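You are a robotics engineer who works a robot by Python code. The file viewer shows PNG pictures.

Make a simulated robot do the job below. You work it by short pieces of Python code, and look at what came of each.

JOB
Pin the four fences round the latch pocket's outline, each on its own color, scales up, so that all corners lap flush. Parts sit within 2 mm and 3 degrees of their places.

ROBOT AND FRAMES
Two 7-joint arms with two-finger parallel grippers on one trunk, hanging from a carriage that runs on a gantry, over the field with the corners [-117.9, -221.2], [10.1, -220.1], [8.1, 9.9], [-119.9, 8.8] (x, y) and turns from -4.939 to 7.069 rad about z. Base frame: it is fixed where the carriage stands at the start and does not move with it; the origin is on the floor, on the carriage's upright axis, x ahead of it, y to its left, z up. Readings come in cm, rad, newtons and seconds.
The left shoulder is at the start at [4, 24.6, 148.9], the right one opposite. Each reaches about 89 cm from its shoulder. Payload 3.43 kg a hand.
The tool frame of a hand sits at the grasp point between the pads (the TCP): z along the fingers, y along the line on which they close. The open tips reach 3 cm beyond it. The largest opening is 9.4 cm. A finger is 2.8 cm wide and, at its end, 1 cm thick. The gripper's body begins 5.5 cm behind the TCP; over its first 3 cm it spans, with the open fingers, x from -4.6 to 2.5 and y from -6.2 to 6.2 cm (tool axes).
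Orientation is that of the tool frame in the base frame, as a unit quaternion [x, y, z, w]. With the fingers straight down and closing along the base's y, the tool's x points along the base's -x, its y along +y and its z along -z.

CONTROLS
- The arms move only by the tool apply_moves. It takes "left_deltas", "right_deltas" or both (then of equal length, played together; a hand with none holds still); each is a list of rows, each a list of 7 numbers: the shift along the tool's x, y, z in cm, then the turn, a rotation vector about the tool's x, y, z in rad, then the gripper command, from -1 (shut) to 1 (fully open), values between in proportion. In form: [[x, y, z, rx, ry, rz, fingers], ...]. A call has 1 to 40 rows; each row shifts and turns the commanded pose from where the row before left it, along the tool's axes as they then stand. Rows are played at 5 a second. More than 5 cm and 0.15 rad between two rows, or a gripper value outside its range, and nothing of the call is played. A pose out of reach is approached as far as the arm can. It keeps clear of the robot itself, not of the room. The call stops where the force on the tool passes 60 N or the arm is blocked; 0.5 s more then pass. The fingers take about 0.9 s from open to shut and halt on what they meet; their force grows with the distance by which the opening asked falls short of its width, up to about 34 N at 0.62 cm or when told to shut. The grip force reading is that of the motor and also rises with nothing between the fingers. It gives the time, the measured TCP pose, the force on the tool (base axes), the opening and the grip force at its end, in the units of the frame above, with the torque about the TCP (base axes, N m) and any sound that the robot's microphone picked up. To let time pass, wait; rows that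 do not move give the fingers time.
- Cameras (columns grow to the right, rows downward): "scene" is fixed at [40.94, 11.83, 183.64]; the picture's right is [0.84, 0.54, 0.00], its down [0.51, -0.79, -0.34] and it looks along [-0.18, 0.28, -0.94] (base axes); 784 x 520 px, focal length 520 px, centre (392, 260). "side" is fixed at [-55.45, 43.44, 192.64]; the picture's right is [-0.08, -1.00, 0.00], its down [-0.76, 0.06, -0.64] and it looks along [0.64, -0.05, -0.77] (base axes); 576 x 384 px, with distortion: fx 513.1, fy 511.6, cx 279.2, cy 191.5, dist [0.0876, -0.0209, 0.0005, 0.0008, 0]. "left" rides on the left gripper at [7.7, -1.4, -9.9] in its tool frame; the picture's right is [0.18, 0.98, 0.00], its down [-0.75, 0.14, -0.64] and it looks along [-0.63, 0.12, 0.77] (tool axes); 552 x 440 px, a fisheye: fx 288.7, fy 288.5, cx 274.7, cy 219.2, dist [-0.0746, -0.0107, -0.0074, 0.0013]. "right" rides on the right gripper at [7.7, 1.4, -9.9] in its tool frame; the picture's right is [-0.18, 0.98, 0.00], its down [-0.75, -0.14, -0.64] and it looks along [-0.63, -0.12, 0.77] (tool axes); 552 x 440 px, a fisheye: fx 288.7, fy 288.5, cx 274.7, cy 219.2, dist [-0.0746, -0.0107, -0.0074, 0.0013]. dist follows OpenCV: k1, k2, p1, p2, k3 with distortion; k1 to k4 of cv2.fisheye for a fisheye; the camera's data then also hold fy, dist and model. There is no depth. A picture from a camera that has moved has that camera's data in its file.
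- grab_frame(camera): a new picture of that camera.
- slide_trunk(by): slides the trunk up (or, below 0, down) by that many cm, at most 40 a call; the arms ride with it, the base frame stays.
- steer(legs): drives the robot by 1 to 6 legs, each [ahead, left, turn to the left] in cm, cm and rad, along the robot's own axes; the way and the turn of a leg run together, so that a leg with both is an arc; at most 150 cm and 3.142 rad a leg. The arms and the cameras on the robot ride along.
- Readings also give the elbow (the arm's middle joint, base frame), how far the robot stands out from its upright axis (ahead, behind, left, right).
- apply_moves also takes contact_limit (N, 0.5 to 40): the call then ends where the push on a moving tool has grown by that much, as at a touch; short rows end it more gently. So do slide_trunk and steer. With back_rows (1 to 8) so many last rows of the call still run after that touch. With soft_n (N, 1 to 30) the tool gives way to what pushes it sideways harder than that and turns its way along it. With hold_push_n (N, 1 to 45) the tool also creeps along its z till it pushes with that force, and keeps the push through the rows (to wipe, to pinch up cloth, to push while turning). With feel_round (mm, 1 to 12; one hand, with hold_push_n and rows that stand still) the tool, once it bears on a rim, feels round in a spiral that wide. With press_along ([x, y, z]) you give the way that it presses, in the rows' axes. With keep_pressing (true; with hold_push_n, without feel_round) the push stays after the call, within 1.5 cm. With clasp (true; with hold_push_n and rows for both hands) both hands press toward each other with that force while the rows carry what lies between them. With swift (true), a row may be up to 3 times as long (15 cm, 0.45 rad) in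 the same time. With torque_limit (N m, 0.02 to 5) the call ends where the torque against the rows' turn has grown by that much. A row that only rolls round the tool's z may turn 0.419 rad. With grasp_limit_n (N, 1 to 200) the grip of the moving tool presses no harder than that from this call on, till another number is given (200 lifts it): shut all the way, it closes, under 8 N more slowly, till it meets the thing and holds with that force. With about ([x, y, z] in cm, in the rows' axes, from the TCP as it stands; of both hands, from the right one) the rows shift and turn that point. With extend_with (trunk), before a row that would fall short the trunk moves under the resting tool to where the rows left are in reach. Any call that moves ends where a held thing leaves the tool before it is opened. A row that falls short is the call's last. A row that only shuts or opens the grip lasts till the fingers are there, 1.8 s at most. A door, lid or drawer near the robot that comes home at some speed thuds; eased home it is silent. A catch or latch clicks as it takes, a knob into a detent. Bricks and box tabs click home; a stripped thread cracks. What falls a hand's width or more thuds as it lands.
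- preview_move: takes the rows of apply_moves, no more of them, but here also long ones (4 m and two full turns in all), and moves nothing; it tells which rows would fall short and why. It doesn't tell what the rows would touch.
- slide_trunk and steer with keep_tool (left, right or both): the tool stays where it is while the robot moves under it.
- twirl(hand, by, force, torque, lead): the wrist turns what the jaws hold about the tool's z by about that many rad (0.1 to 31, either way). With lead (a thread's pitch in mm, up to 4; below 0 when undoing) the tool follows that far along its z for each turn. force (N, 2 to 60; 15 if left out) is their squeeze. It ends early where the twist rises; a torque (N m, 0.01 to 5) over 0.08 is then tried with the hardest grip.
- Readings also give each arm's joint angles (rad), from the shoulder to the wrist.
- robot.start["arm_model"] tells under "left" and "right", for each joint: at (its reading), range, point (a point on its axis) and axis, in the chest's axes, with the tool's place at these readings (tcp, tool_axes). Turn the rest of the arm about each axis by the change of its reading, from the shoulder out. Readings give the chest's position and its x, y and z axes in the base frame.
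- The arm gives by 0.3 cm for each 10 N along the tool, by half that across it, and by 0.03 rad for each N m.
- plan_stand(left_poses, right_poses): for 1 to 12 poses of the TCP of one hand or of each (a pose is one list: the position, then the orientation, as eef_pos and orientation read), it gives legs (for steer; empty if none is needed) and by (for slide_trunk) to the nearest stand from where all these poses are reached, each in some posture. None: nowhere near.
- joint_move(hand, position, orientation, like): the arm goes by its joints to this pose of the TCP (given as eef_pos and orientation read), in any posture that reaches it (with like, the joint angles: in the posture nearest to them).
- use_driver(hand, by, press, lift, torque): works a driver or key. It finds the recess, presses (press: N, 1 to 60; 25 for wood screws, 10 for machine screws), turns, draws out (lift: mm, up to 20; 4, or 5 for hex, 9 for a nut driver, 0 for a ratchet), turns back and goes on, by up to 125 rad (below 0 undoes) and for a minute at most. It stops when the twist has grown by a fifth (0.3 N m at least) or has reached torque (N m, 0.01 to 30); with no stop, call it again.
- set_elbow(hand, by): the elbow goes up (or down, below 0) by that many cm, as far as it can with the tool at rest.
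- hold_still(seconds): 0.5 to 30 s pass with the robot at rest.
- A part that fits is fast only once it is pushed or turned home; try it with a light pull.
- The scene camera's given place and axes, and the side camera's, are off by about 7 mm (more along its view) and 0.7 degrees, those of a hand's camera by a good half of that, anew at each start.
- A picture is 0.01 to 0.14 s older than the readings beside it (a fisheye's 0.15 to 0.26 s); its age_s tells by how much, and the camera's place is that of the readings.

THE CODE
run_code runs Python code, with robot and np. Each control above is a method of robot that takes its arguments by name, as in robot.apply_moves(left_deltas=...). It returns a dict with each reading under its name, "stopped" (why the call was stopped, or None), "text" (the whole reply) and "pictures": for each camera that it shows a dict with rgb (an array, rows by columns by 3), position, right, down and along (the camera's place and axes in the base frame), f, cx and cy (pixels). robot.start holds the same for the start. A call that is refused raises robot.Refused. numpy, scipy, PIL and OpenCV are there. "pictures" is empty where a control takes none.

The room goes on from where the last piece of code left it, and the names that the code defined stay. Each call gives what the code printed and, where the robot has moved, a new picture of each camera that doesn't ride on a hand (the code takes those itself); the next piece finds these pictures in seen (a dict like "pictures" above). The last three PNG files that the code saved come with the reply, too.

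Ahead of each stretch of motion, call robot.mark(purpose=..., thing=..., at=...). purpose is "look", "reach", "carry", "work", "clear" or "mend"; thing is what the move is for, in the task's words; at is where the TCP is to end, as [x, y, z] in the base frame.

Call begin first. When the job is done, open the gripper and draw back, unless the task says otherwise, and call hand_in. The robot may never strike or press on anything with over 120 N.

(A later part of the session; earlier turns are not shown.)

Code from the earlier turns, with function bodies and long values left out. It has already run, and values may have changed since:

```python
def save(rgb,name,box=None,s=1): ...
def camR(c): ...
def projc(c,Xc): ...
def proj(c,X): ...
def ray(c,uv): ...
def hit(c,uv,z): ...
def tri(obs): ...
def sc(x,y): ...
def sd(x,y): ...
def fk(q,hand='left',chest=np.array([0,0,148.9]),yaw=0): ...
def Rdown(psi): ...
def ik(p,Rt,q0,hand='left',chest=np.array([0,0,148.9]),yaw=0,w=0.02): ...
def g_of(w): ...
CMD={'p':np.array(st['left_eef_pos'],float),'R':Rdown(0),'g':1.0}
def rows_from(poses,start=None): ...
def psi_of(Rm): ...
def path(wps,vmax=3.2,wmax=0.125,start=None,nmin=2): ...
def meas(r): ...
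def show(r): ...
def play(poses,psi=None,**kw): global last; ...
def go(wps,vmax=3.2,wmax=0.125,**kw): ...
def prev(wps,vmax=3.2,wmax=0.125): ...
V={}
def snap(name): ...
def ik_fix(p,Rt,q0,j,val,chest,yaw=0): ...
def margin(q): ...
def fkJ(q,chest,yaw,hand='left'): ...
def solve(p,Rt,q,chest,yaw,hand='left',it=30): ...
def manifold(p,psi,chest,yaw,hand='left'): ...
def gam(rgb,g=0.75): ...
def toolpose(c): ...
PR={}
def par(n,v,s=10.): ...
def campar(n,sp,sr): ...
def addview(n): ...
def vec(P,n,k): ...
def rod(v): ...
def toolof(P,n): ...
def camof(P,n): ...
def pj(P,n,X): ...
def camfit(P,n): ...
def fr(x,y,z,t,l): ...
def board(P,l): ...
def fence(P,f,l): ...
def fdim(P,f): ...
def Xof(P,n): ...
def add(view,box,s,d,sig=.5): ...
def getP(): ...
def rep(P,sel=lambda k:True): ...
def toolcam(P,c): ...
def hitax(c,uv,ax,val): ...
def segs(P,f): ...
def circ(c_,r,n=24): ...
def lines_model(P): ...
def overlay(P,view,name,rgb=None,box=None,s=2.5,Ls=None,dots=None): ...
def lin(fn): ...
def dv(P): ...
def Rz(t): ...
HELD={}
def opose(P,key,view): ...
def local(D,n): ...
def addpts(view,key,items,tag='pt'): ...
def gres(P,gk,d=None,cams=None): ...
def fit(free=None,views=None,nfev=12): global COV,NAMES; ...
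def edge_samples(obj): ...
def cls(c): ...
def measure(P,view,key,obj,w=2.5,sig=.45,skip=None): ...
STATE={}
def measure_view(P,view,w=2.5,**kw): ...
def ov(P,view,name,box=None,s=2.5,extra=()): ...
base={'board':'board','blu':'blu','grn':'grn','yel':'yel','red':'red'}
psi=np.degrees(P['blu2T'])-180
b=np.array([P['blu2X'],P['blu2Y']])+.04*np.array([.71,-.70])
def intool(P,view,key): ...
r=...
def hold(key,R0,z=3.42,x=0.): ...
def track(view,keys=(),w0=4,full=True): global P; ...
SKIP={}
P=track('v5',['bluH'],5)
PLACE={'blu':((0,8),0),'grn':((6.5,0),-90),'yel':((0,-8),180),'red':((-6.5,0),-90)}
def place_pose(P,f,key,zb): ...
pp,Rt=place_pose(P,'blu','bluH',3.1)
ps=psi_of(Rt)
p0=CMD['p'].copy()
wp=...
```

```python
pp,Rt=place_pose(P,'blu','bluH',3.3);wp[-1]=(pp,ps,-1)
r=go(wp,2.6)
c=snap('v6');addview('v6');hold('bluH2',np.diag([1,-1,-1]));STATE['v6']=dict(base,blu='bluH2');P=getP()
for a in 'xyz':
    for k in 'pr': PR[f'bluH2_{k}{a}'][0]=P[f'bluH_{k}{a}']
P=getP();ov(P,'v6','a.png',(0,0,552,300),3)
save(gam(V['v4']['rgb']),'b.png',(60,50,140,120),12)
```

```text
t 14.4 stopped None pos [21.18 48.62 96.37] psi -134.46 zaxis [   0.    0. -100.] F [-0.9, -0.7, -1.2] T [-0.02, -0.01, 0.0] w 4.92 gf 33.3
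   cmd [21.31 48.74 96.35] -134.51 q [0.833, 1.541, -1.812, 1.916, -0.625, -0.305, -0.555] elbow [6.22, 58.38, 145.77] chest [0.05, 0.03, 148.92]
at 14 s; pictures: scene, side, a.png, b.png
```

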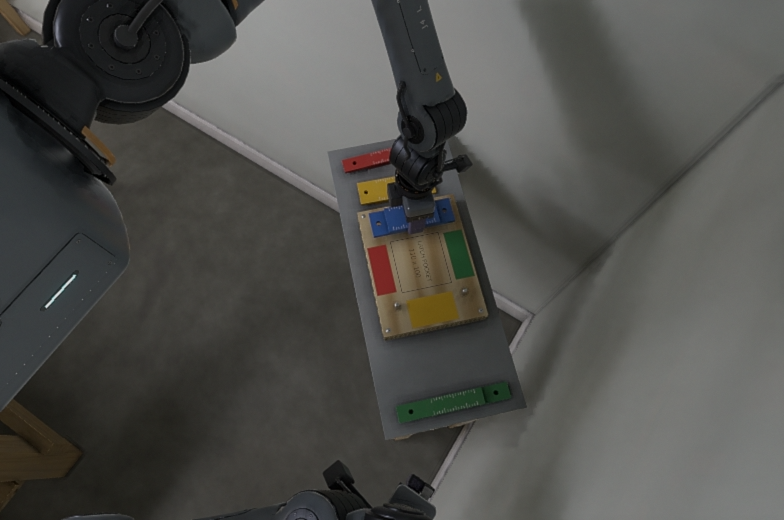

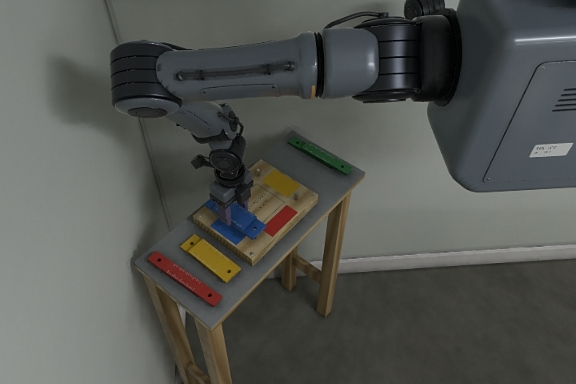

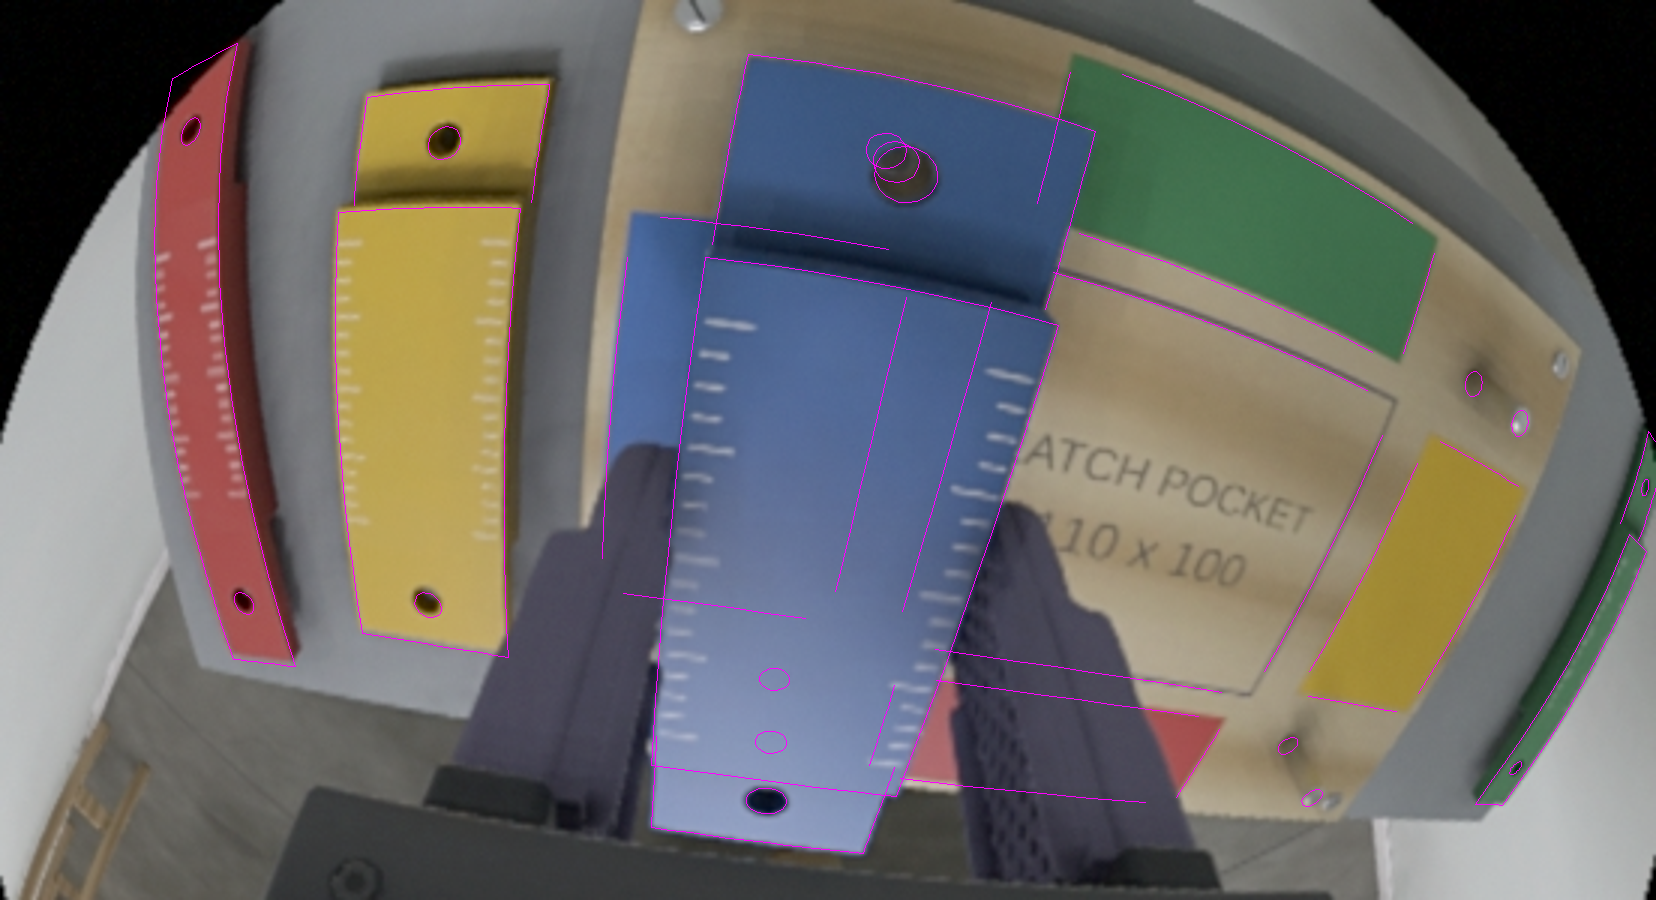

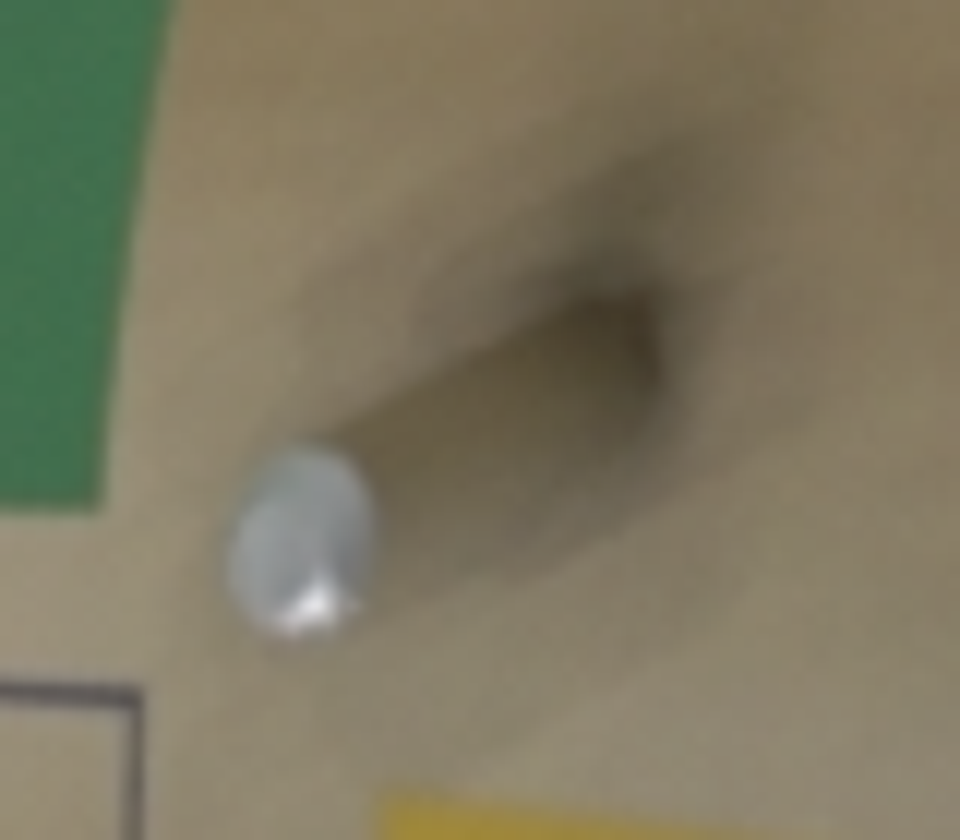

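```python
for k in [k for k in PR if k.startswith('bluH2_')]: del PR[k]
del HELD['bluH2'];STATE['v6']['blu']='bluH'
addpts('v4','board',[('p_YG',np.array([60+300/12-.5,50+540/12-.5]),.8)])
P=track('v6',[],4)
rep(P,lambda k:k[:4] in('bluH','moun') or k in('tz','bz','bx','by','bt','ph') or k[:2]=='v6' or k[:3] in('yel','red'))
PINS={'blu':('BR','BG'),'grn':('BG','YG'),'yel':('YG','YR'),'red':('BR','YR')}
def holeerr(P,view,f,key):
    Ro,to=opose(P,key,view);Rb,tb=opose(P,'board',view);h=fdim(P,f)[0];out=[]
    for e,w in zip((-1,1),PINS[f]):
        X=Rb.T@(Ro@np.array([e*h,0,0])+to-tb);out.append(X-np.array(local(P,'q_'+w)))
    return np.array(out)
def holeerr_sig(P,view,f,key):
    e0=holeerr(P,view,f,key).ravel();J=[]
    for k in NAMES:
        Q=dict(P);Q[k]+=1e-4;J.append((holeerr(Q,view,f,key).ravel()-e0)/1e-4)
    J=np.array(J).T;return np.sqrt(np.diag(J@COV@J.T)).reshape(2,3)
np.set_printoptions(precision=3)
print(holeerr(P,'v6','blu','bluH'));print(holeerr_sig(P,'v6','blu','bluH'))
p6,R6=toolof(P,'v6');print(p6,psi_of(R6),R6[:,2]*100,CMD['p'])
ov(P,'v6','a.png',(0,0,552,300),3)
save(gam(V['v6']['rgb'],.5),'b.png',(270,30,335,85),12)
```

```text
rms 0.80 284
rms 0.66 290
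v6 {'board': 101, 'bluH': 68, 'grn': 35, 'yel': 45, 'red': 40}
rms 0.62 2681
bx 27.012±0.04; by 43.130±0.05; bz 89.691±0.23; bt 45.44±0.11°; ph 2.219±0.05; tz 86.123±0.23; yelX 13.666±0.06; yelY 55.201±0.07; yelT 44.55±0.15°; redX 8.326±0.07; redY 61.122±0.08; redT 49.27±0.16°; mount_px 0.010±0.05; mount_rx -0.08±0.06°; mount_py 0.006±0.04; mount_ry -0.14±0.08°; mount_pz 0.242±0.23; mount_rz -0.26±0.09°; bluH_px -0.021±0.05; bluH_py 0.015±0.03; bluH_pz 3.381±0.23; bluH_rx 0.15±0.38°; bluH_ry 0.30±0.15°; bluH_rz 0.06±0.12°; v6_px 0.005±0.04; v6_rx 0.01±0.06°; v6_py -0.051±0.05; v6_ry 0.11±0.07°; v6_pz -0.001±0.03; v6_rz -0.02±0.05°
[[-0.083 -0.021  3.24 ]
 [-0.083 -0.032  3.309]]
[[0.014 0.016 0.024]
 [0.014 0.017 0.039]]
[21.282 48.685 96.347] -134.5543545855234 [  -0.116    0.136 -100.   ] [21.305 48.739 96.354]
at 14 s; pictures: a.png, b.png
```

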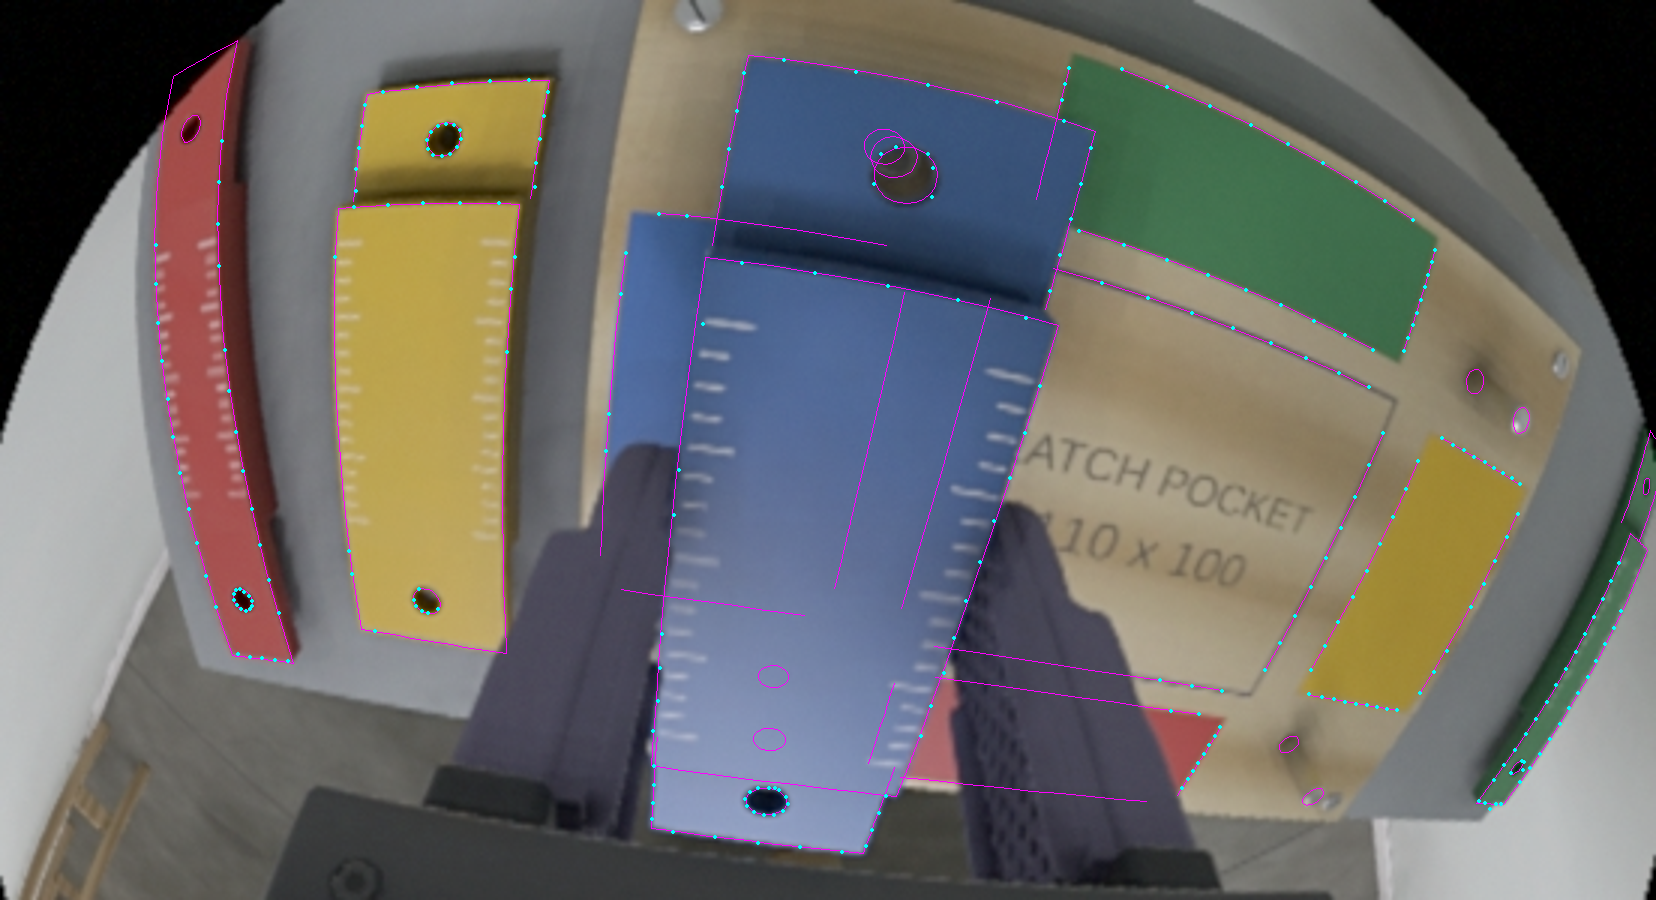

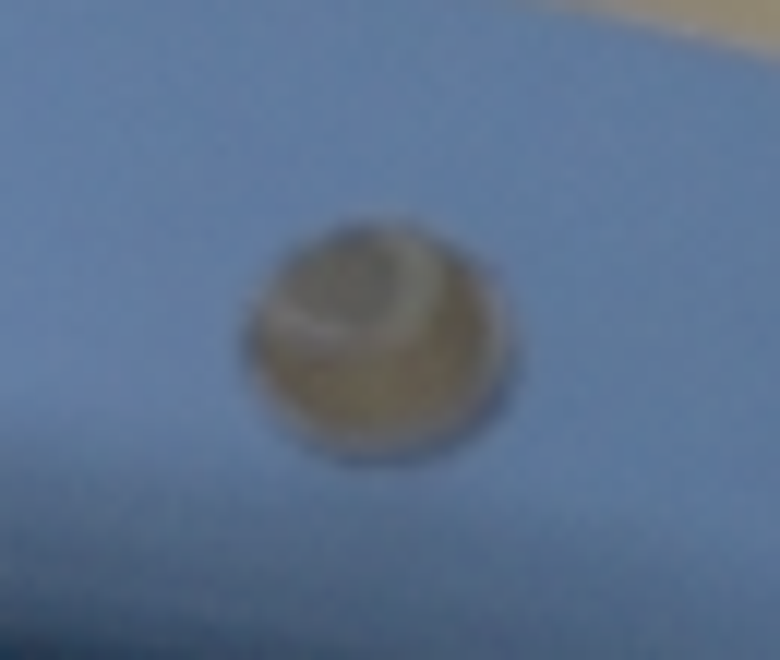

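```python
def seat(view,f,key,limit=10,over=.25):
    e=holeerr(P,view,f,key);h=fdim(P,f)[0]
    q=np.array([local(P,'q_'+w) for w in PINS[f]],float)
    d0=q[1]-q[0];d1=d0+e[1]-e[0]
    dyaw=-np.degrees(np.arctan2(d0[0]*d1[1]-d0[1]*d1[0],d0[:2]@d1[:2]))
    dxy=-(Rz(P['bt'])@e.mean(0))[:2];zb=e[:,2].mean()
    p=CMD['p'].copy();p[:2]+=dxy;z0=p[2];ps=CMD['psi']+dyaw
    Et=Rdown(CMD['psi']).T@CMD['R'];Rn=Rdown(ps)@Et
    zs=np.r_[z0-.15,z0-.45,np.linspace(z0-.85,z0-zb-over,8)]
    print('dxy',dxy,'dyaw',dyaw,'seat z',z0-zb)
    r=play([(np.r_[p[:2],z],Rn,-1.) for z in zs],ps,contact_limit=limit)
    print(r['text'][:330]);return r,z0-zb
r,zs=seat('v6','blu','bluH')
c=snap('v7');c['nocmd']=True;addview('v7');STATE['v7']=dict(STATE['v6'])
P=track('v7',[],5,full=False);print(holeerr(P,'v7','blu','bluH'));ov(P,'v7','a.png',(0,0,552,300),3)
```

```text
dxy [0.039 0.078] dyaw 0.04917344300184219 seat z 93.07938583562424
t 16.7 stopped None pos [21.36 48.82 93.12] psi -134.46 zaxis [  -0.26    0.11 -100.  ] F [-0.2, -1.2, 6.7] T [0.05, 0.16, -0.02] w 4.92 gf 33.8
   cmd [21.345 48.817 92.829] -134.46 q [0.784, 1.457, -1.833, 1.82, -0.552, -0.295, -0.567] elbow [8.11, 57.72, 143.56] chest [0.06, 0.05, 148.93]
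t: 16.7
left_eef_pos: [21.36, 48.82, 93.12]
left_orientation: [0.922, 0.387, -0.001, -0.001]
left_wrist_force: [-0.2, -1.2, 6.7]
left_wrist_torque: [0.05, 0.16, -0.02]
left_gripper_width: 4.92
left_gripper_force: 33.8
left_joint angles: [0.784, 1.457, -1.833, 1.82, -0.552, -0.295, -0.567]
left_elbow: [8.11, 57.72, 143.56]
right_
rms 0.92 249
rms 0.77 269
v7 {'board': 102, 'bluH': 62, 'grn': 24, 'yel': 47, 'red': 34}
rms 0.62 275
[[ 0.057 -0.062 -0.047]
 [ 0.057 -0.079  0.015]]
at 17 s; pictures: scene, side, a.png
```

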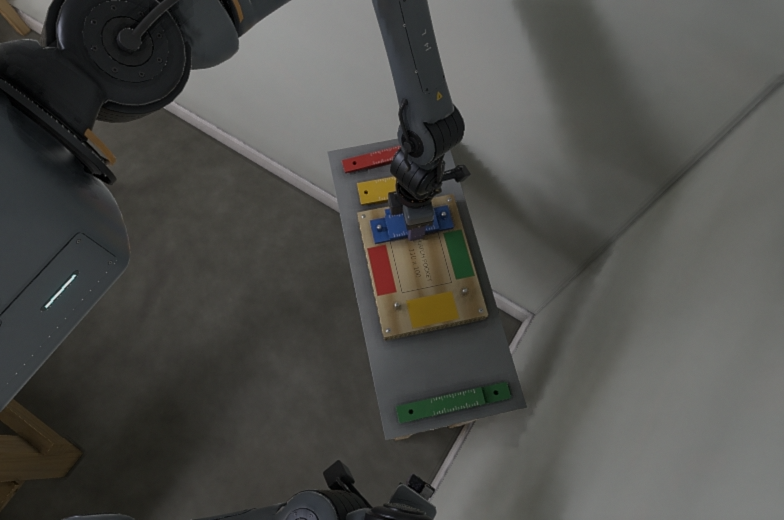

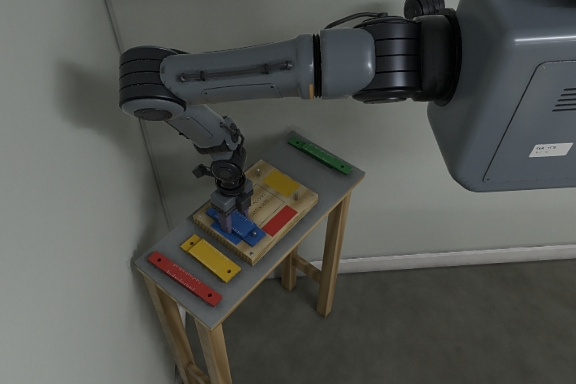

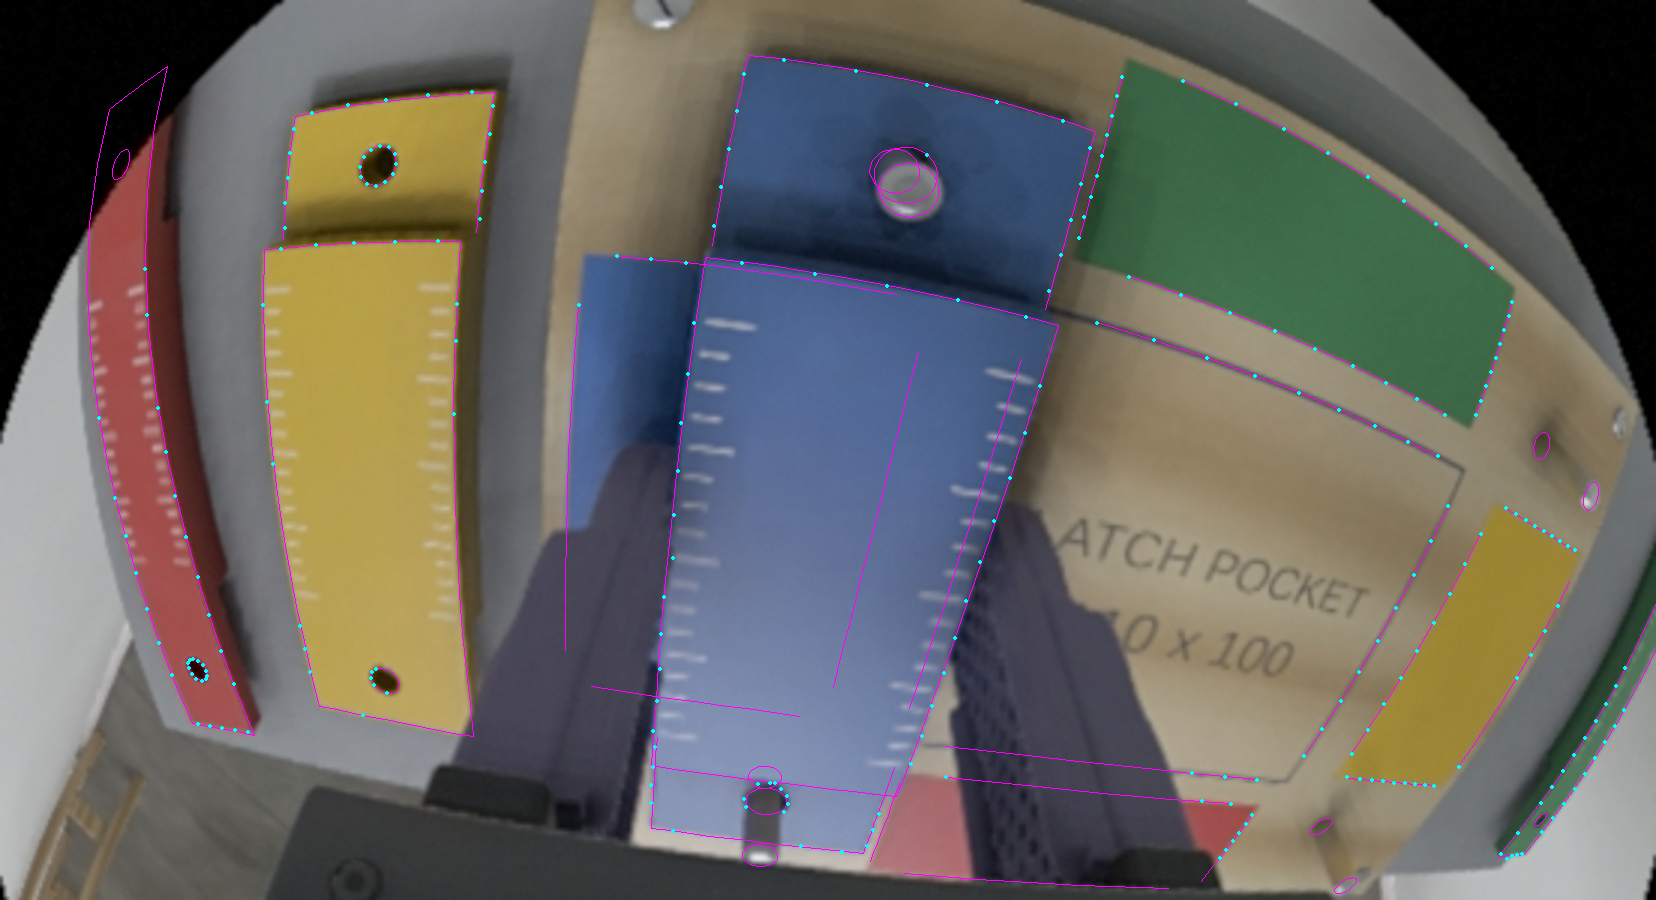

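```python
P=fit(nfev=6)
def release(w,thing):
    robot.mark(purpose='clear',thing=thing,at=[float(CMD['p'][0]),float(CMD['p'][1]),97.])
    return play([(CMD['p'],CMD['R'],g_of(w))])
gp=np.array([P['grnX'],P['grnY']]);gpsi=np.degrees(P['grnT'])-180
p0=CMD['p'].copy()
r=release(6.0,'blue fence')
wp=[((*p0[:2],95.6),CMD['psi'],g_of(6.0)),((*(p0[:2]*.87+gp*.13),97.6),CMD['psi'],g_of(6.0)),((*(p0[:2]*.2+gp*.8),97.2),gpsi,g_of(4.6)),((*gp,92.6),gpsi,g_of(4.6))]
poses,ps=path(wp,3.0);pv=robot.preview_move(left_deltas=rows_from(poses))['text'];print(pv)
if 'every row' in pv:
    robot.mark(purpose='reach',thing='green fence',at=[*map(float,gp),89.5])
    r=play(poses,ps)
    c=snap('v8');addview('v8');STATE['v8']={'board':'board','grn':'grn'}
    P=getP();ov(P,'v8','a.png',(0,0,552,300),3)
    save(gam(robot.grab_frame(camera='side')['pictures']['side']['rgb']),'b.png',(170,140,330,280),6)
```

```text
rms 0.62 2956
t 18.6 stopped None pos [21.34 48.8  93.13] psi -134.46 zaxis [   0.    0. -100.] F [0.1, -0.7, 0.1] T [-0.03, -0.03, -0.01] w 5.98 gf 0.0
   cmd [21.345 48.817 92.829] -134.46 q [0.784, 1.459, -1.833, 1.82, -0.55, -0.295, -0.567] elbow [8.14, 57.89, 143.54] chest [0.05, 0.03, 148.91]
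every row is in reach
t 22.4 stopped None pos [46.16 24.32 92.62] psi -134.35 zaxis [  -0.37   -0.16 -100.  ] F [-0.3, -0.2, 0.2] T [0.0, -0.01, -0.04] w 4.6 gf 0.0
   cmd [46.085 24.345 92.6  ] -134.57 q [1.004, 0.634, -1.63, 1.326, -1.065, -0.335, -0.155] elbow [28.35, 42.12, 133.07] chest [0.05, 0.03, 148.88]
at 22 s; pictures: scene, side, a.png, b.png
```

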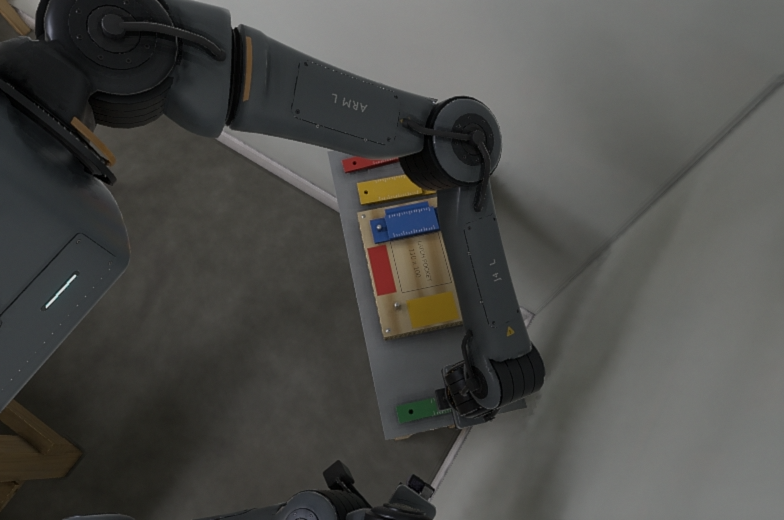

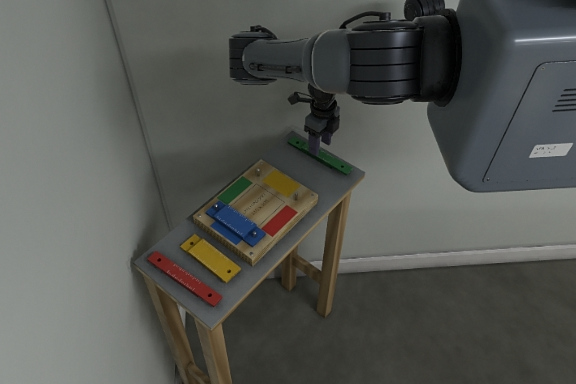

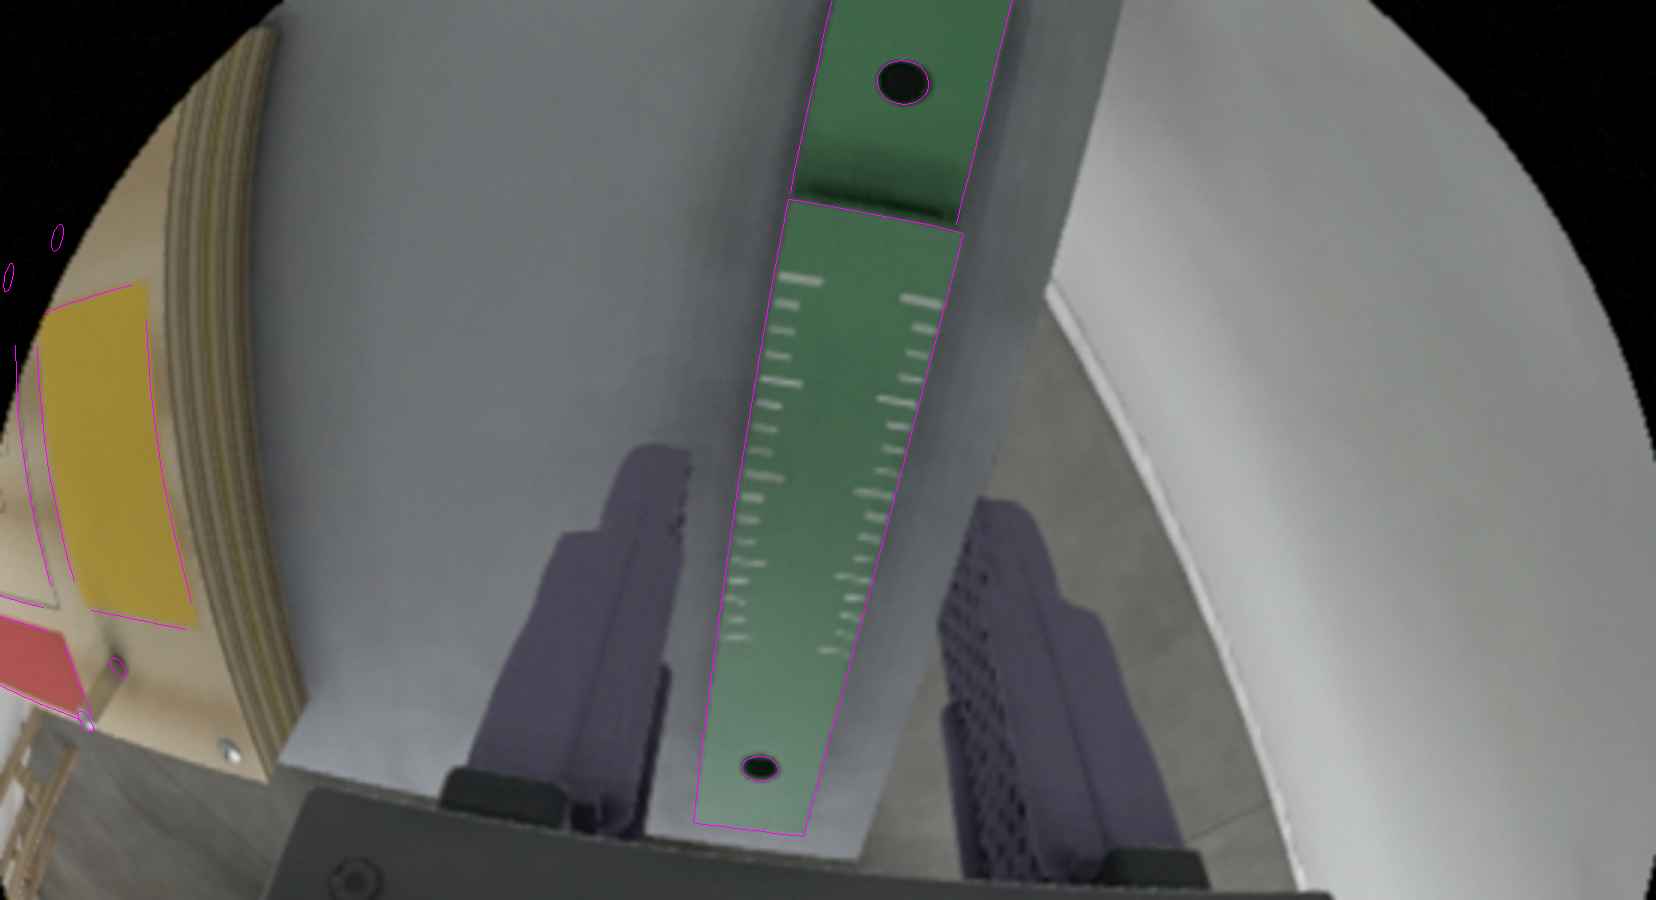

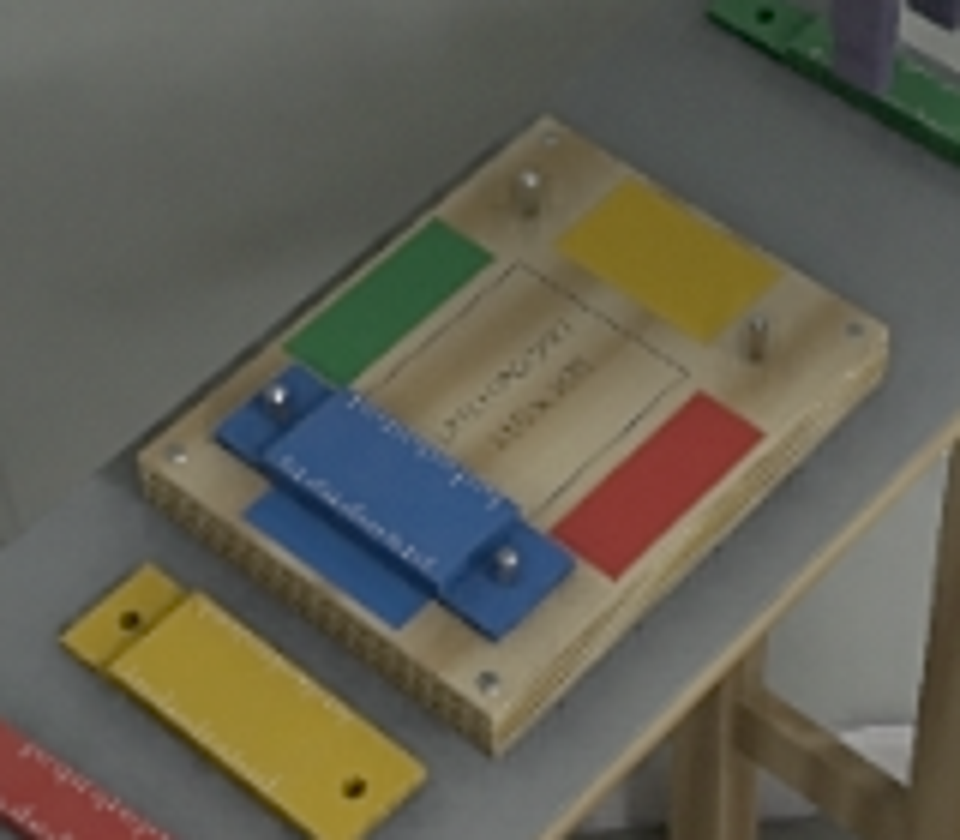

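```python
P=track('v8',[],3);print(intool(P,'v8','grn'))
def pick(view,key,f,hk,R0,dx=0.,zoff=3.38,nv=None):
    global P
    t,a=intool(P,view,key);a=(a+90)%180-90
    p,Rm=toolof(P,view);d=Rm@np.array([t[0]-dx,t[1],0]);tg=CMD['p']+d;tg[2]=CMD['p'][2]-(t[2]-zoff)
    r=go([(tg,CMD['psi']-a,CMD['g'])],vmax=.6,contact_limit=8)
    if r['stopped'] is not None: return r
    r=play([(CMD['p'],CMD['R'],-1.)])
    snap(nv);addview(nv);hold(hk,R0,zoff,dx);STATE[nv]=dict(STATE[view]);STATE[nv][f]=hk
    P=track(nv,[hk],5);rep(P,lambda k:k.startswith(hk));ov(P,nv,'a.png',(0,0,552,300),3)
    return r
r=pick('v8','grn','grn','grnH',np.diag([1,-1,-1]),nv='v9')
```

```text
rms 0.70 109
rms 0.69 108
v8 {'board': 42, 'grn': 62}
rms 0.61 3066
(array([-0.024, -0.01 ,  6.568]), np.float64(0.16806348924299563))
t 24.5 stopped None pos [46.04 24.2  89.33] psi -134.46 zaxis [  -0.11   -0.26 -100.  ] F [-0.9, -0.4, 0.2] T [0.03, 0.01, 0.02] w 4.6 gf 0.0
   cmd [46.061 24.335 89.412] -134.74 q [0.974, 0.579, -1.672, 1.22, -0.984, -0.309, -0.206] elbow [28.73, 40.44, 131.72] chest [0.06, 0.03, 148.88]
t 25.6 stopped None pos [46.16 24.33 89.41] psi -134.72 zaxis [  -0.37   -0.15 -100.  ] F [0.0, 0.1, 1.4] T [0.03, 0.0, 0.02] w 2.89 gf 34.1
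   cmd [46.061 24.335 89.412] -134.74 q [0.976, 0.581, -1.674, 1.222, -0.986, -0.309, -0.209] elbow [28.73, 40.44, 131.72] chest [0.06, 0.04, 148.88]
rms 0.96 63
rms 0.83 70
v9 {'board': 24, 'grnH': 35}
rms 0.62 3137
grnH_px 0.021±0.05; grnH_py 0.018±0.03; grnH_pz 3.418±0.22; grnH_rx 0.02±0.53°; grnH_ry 1.02±0.70°; grnH_rz 0.02±0.16°
at 26 s; pictures: scene, side, a.png
```

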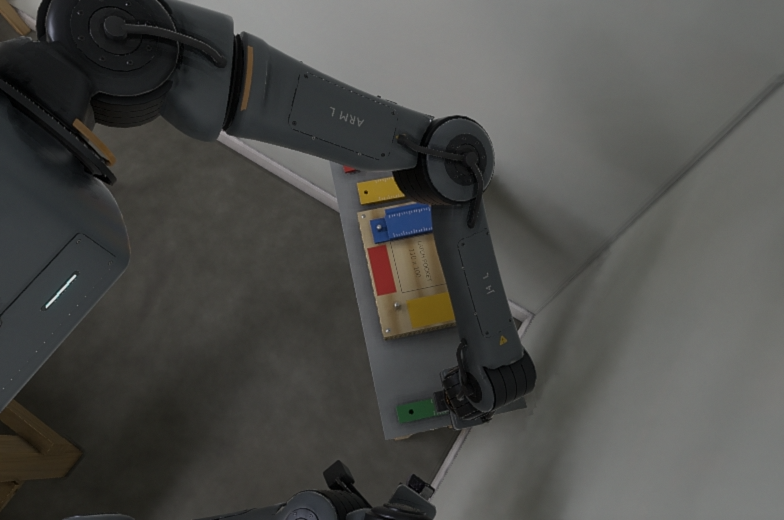

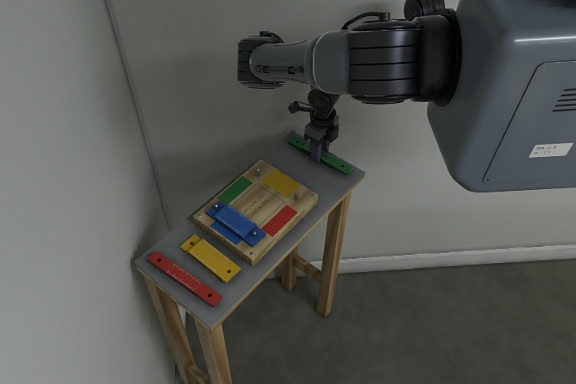

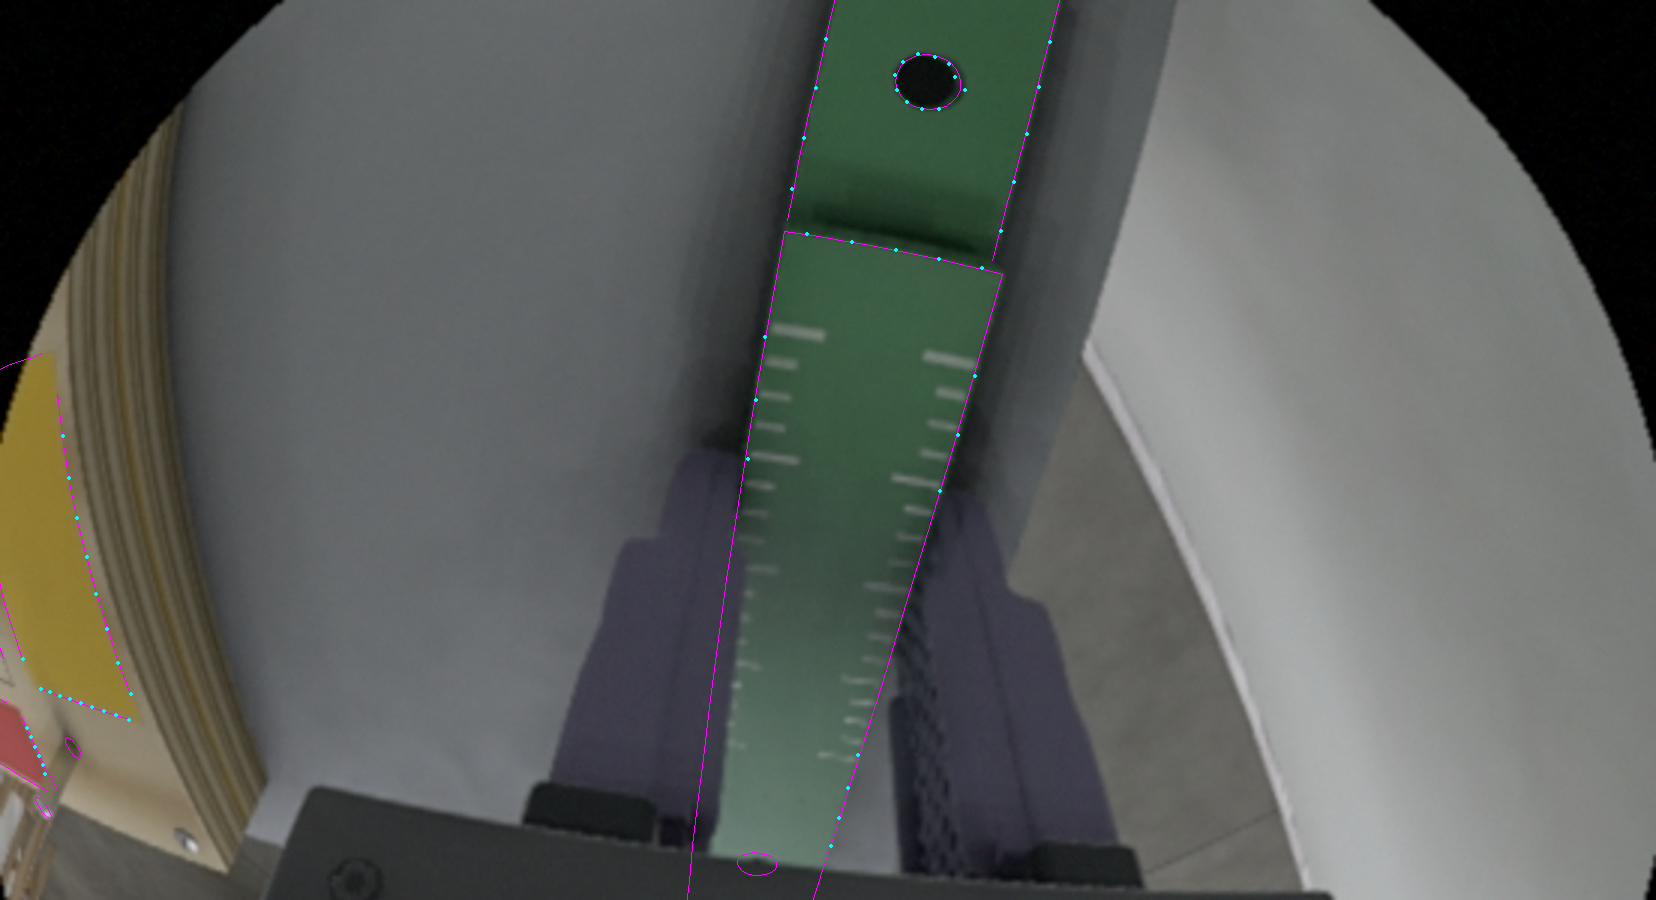

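```python
for k in('grnH_ry','grnH_rx'): PR[k][2]=.004
P=fit(nfev=6);rep(P,lambda k:k.startswith('grnH'))
def near(ps,ref): return ref+(ps-ref+180)%360-180
def clearance(poses,f,key):
    h,Lh,W,S=fdim(P,f);cs=np.array([(a,b,0) for a in np.linspace(-Lh,Lh,15) for b in(-W,0,W)]);mx=[];low=[]
    for p,Rm,g in poses:
        X=cs@(Rm@HELD[key]).T+p+Rm@vec(P,key,'p');cam=p+Rm@np.array([10.5,-1.4,-10])
        mx.append((max(X[:,0].max(),cam[0]),max(X[:,1].max(),cam[1])))
        B=(X-board(P,(0,0,0)))@Rz(P['bt']);m=(np.abs(B[:,0])<10.4)&(np.abs(B[:,1])<13.4)
        low.append(round(B[m,2].min(),1) if m.any() else None)
    print('max x,y',np.max(mx,0),'over board',[None if l is None else float(l) for l in low])
pp,Rt=place_pose(P,'grn','grnH',3.1);ps=near(psi_of(Rt),-225);p0=CMD['p'].copy();a0=CMD['psi']
mix=lambda s:p0[:2]*(1-s)+pp[:2]*s
wp=[((*p0[:2],93),a0,-1),((*mix(.15),97.4),a0-8,-1),((*mix(.88),97.4),ps+10,-1),(pp,ps,-1)]
poses,ps=path(wp,2.6,.115);clearance(poses,'grn','grnH')
pv=robot.preview_move(left_deltas=rows_from(poses))['text'];print(pv,pp,ps)
if 'every row' in pv:
    robot.mark(purpose='carry',thing='green fence',at=[*map(float,place_pose(P,'grn','grnH',0)[0])])
    r=play(poses,ps)
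    def placed(key,f):
        (u,v),a=PLACE[f];X=board(P,(u,v,0))
        for k,val,s in(('X',X[0],.3),('Y',X[1],.3),('Z',X[2],.5),('T',P['bt']+np.radians(a),.03),('A',0,.02),('B',0,.02)): par(key+k,val,s)
    placed('bluP','blu')
    c=snap('v10');addview('v10');STATE['v10']={'board':'board','grn':'grnH','blu':'bluP'}
    P=getP();ov(P,'v10','a.png',(0,0,552,300),3)
```

```text
rms 0.62 3137
grnH_px 0.007±0.05; grnH_py 0.005±0.03; grnH_pz 3.332±0.22; grnH_rx 0.01±0.23°; grnH_ry 0.10±0.23°; grnH_rz 0.16±0.13°
max x,y [54.51  56.165] over board [None, None, None, None, None, None, None, 4.4, 4.4, 4.4, 4.4, 4.4, 4.4, 4.4, 4.4, 4.4, 4.2, 3.5, 3.1]
every row is in reach [31.565 47.774 96.103] -224.37207099201734
t 29.8 stopped None pos [31.72 47.73 96.13] psi 135.95 zaxis [  -0.26   -0.11 -100.  ] F [0.1, -0.5, -0.4] T [0.03, -0.02, -0.02] w 2.89 gf 33.6
   cmd [31.565 47.774 96.103] 135.63 q [1.079, 1.321, -1.883, 1.705, -0.798, -0.209, -2.023] elbow [13.66, 56.91, 142.99] chest [0.08, -0.04, 149.08]
at 30 s; pictures: scene, side, a.png
```

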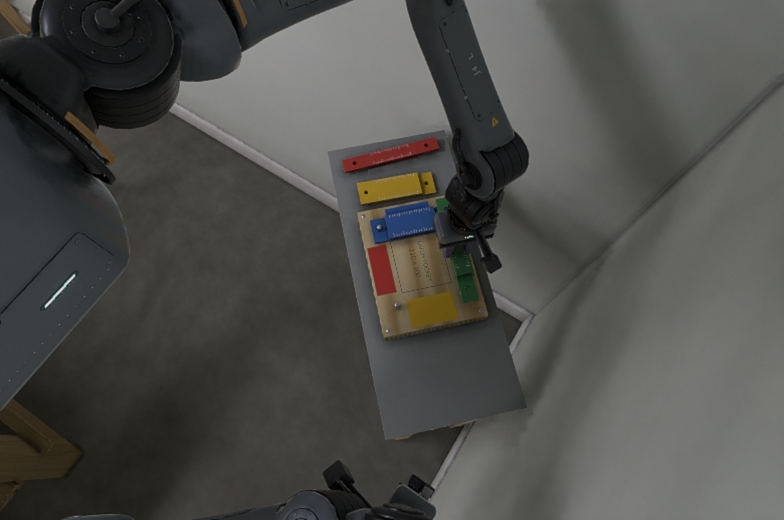

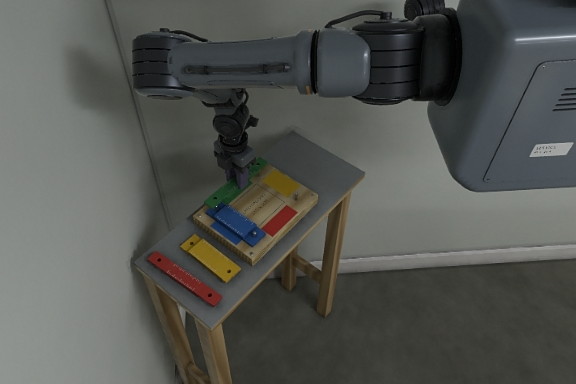

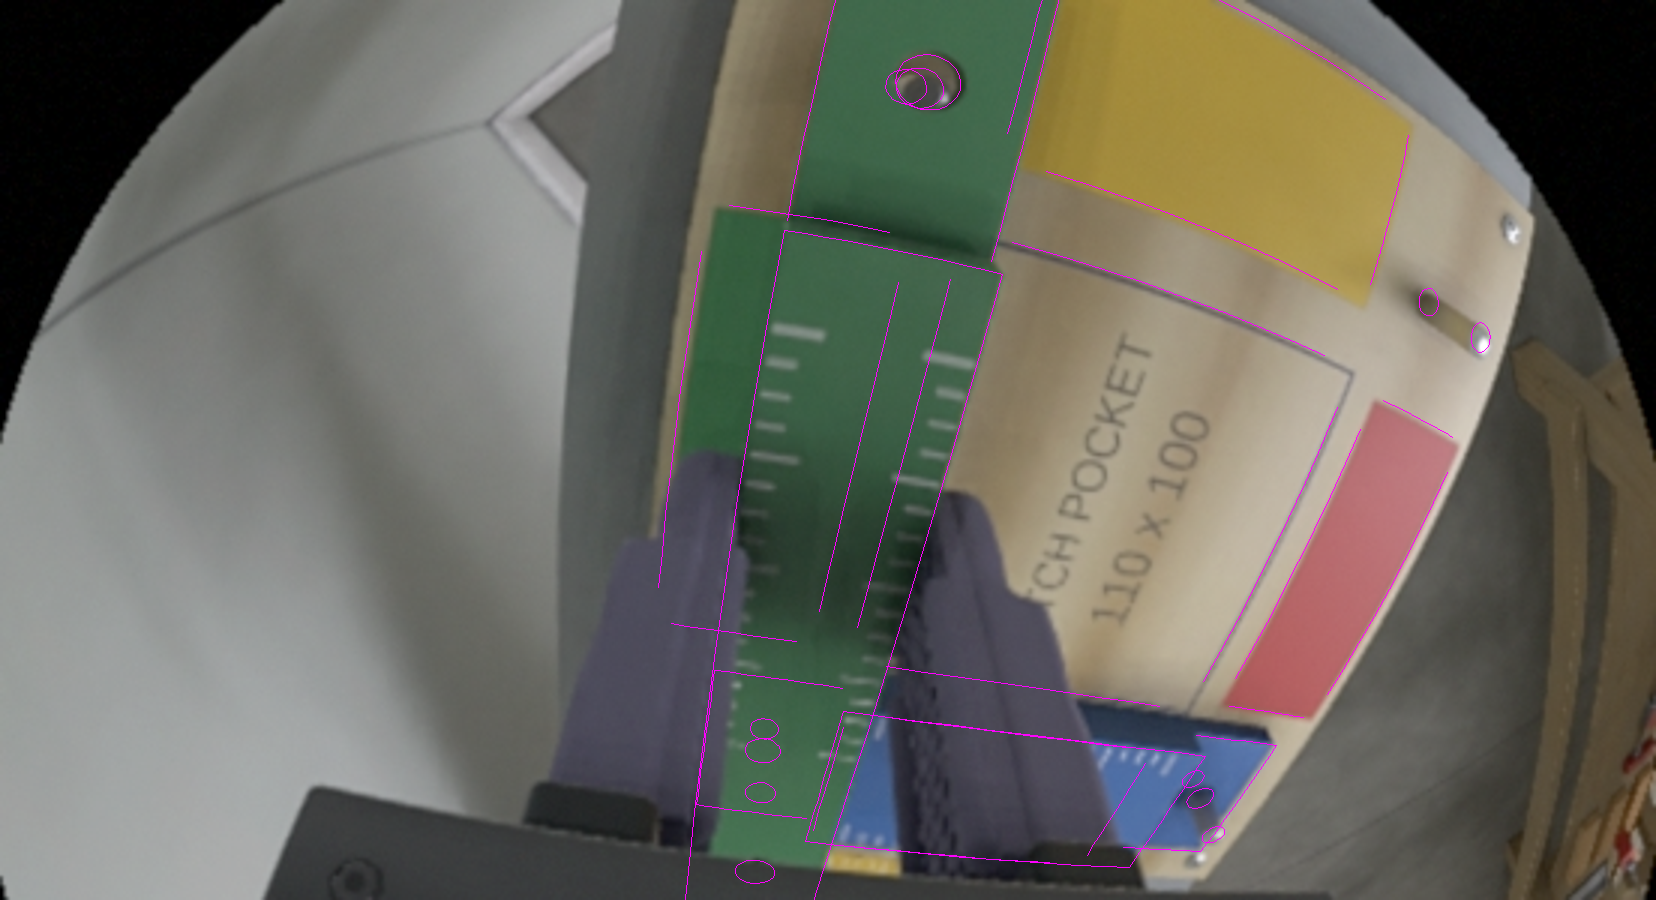

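```python
STATE['v10']={'board':'board','grn':'grnH'}
P=track('v10',[],3)
rep(P,lambda k:k[:4] in('grnH','moun') or k in('tz','bz','bx','by','bt','ph','Ss','Sl','Ws','Wl','rh') or k[:3]=='v10')
print(holeerr(P,'v10','grn','grnH'));print(holeerr_sig(P,'v10','grn','grnH'))
print(holeerr(P,'v7','blu','bluH'))
ov(P,'v10','a.png',(0,0,552,300),3)
ov(P,'v10','b.png',(280,5,340,55),14)
```

```text
rms 0.67 87
rms 0.66 94
v10 {'board': 67, 'grnH': 24}
rms 0.62 3240
bx 26.981±0.03; by 43.146±0.03; bz 89.678±0.21; bt 45.49±0.09°; ph 2.221±0.05; tz 86.113±0.21; Ws 2.476±0.00; Ss 4.958±0.01; Wl 1.487±0.00; Sl 5.464±0.01; mount_px 0.006±0.04; mount_rx -0.11±0.05°; mount_py -0.025±0.03; mount_ry -0.19±0.06°; mount_pz 0.234±0.21; mount_rz -0.23±0.07°; rh 0.447±0.00; grnH_px 0.016±0.03; grnH_py -0.007±0.03; grnH_pz 3.377±0.21; grnH_rx 0.02±0.22°; grnH_ry 0.21±0.19°; grnH_rz 0.11±0.11°; v10_px 0.096±0.05; v10_rx -0.04±0.08°; v10_py 0.008±0.05; v10_ry 0.02±0.07°; v10_pz 0.046±0.03; v10_rz 0.08±0.06°
[[ 0.102 -0.196  3.074]
 [ 0.204 -0.195  3.129]]
[[0.026 0.017 0.046]
 [0.019 0.017 0.053]]
[[ 0.056 -0.061 -0.051]
 [ 0.055 -0.08   0.005]]
at 30 s; pictures: a.png, b.png
```

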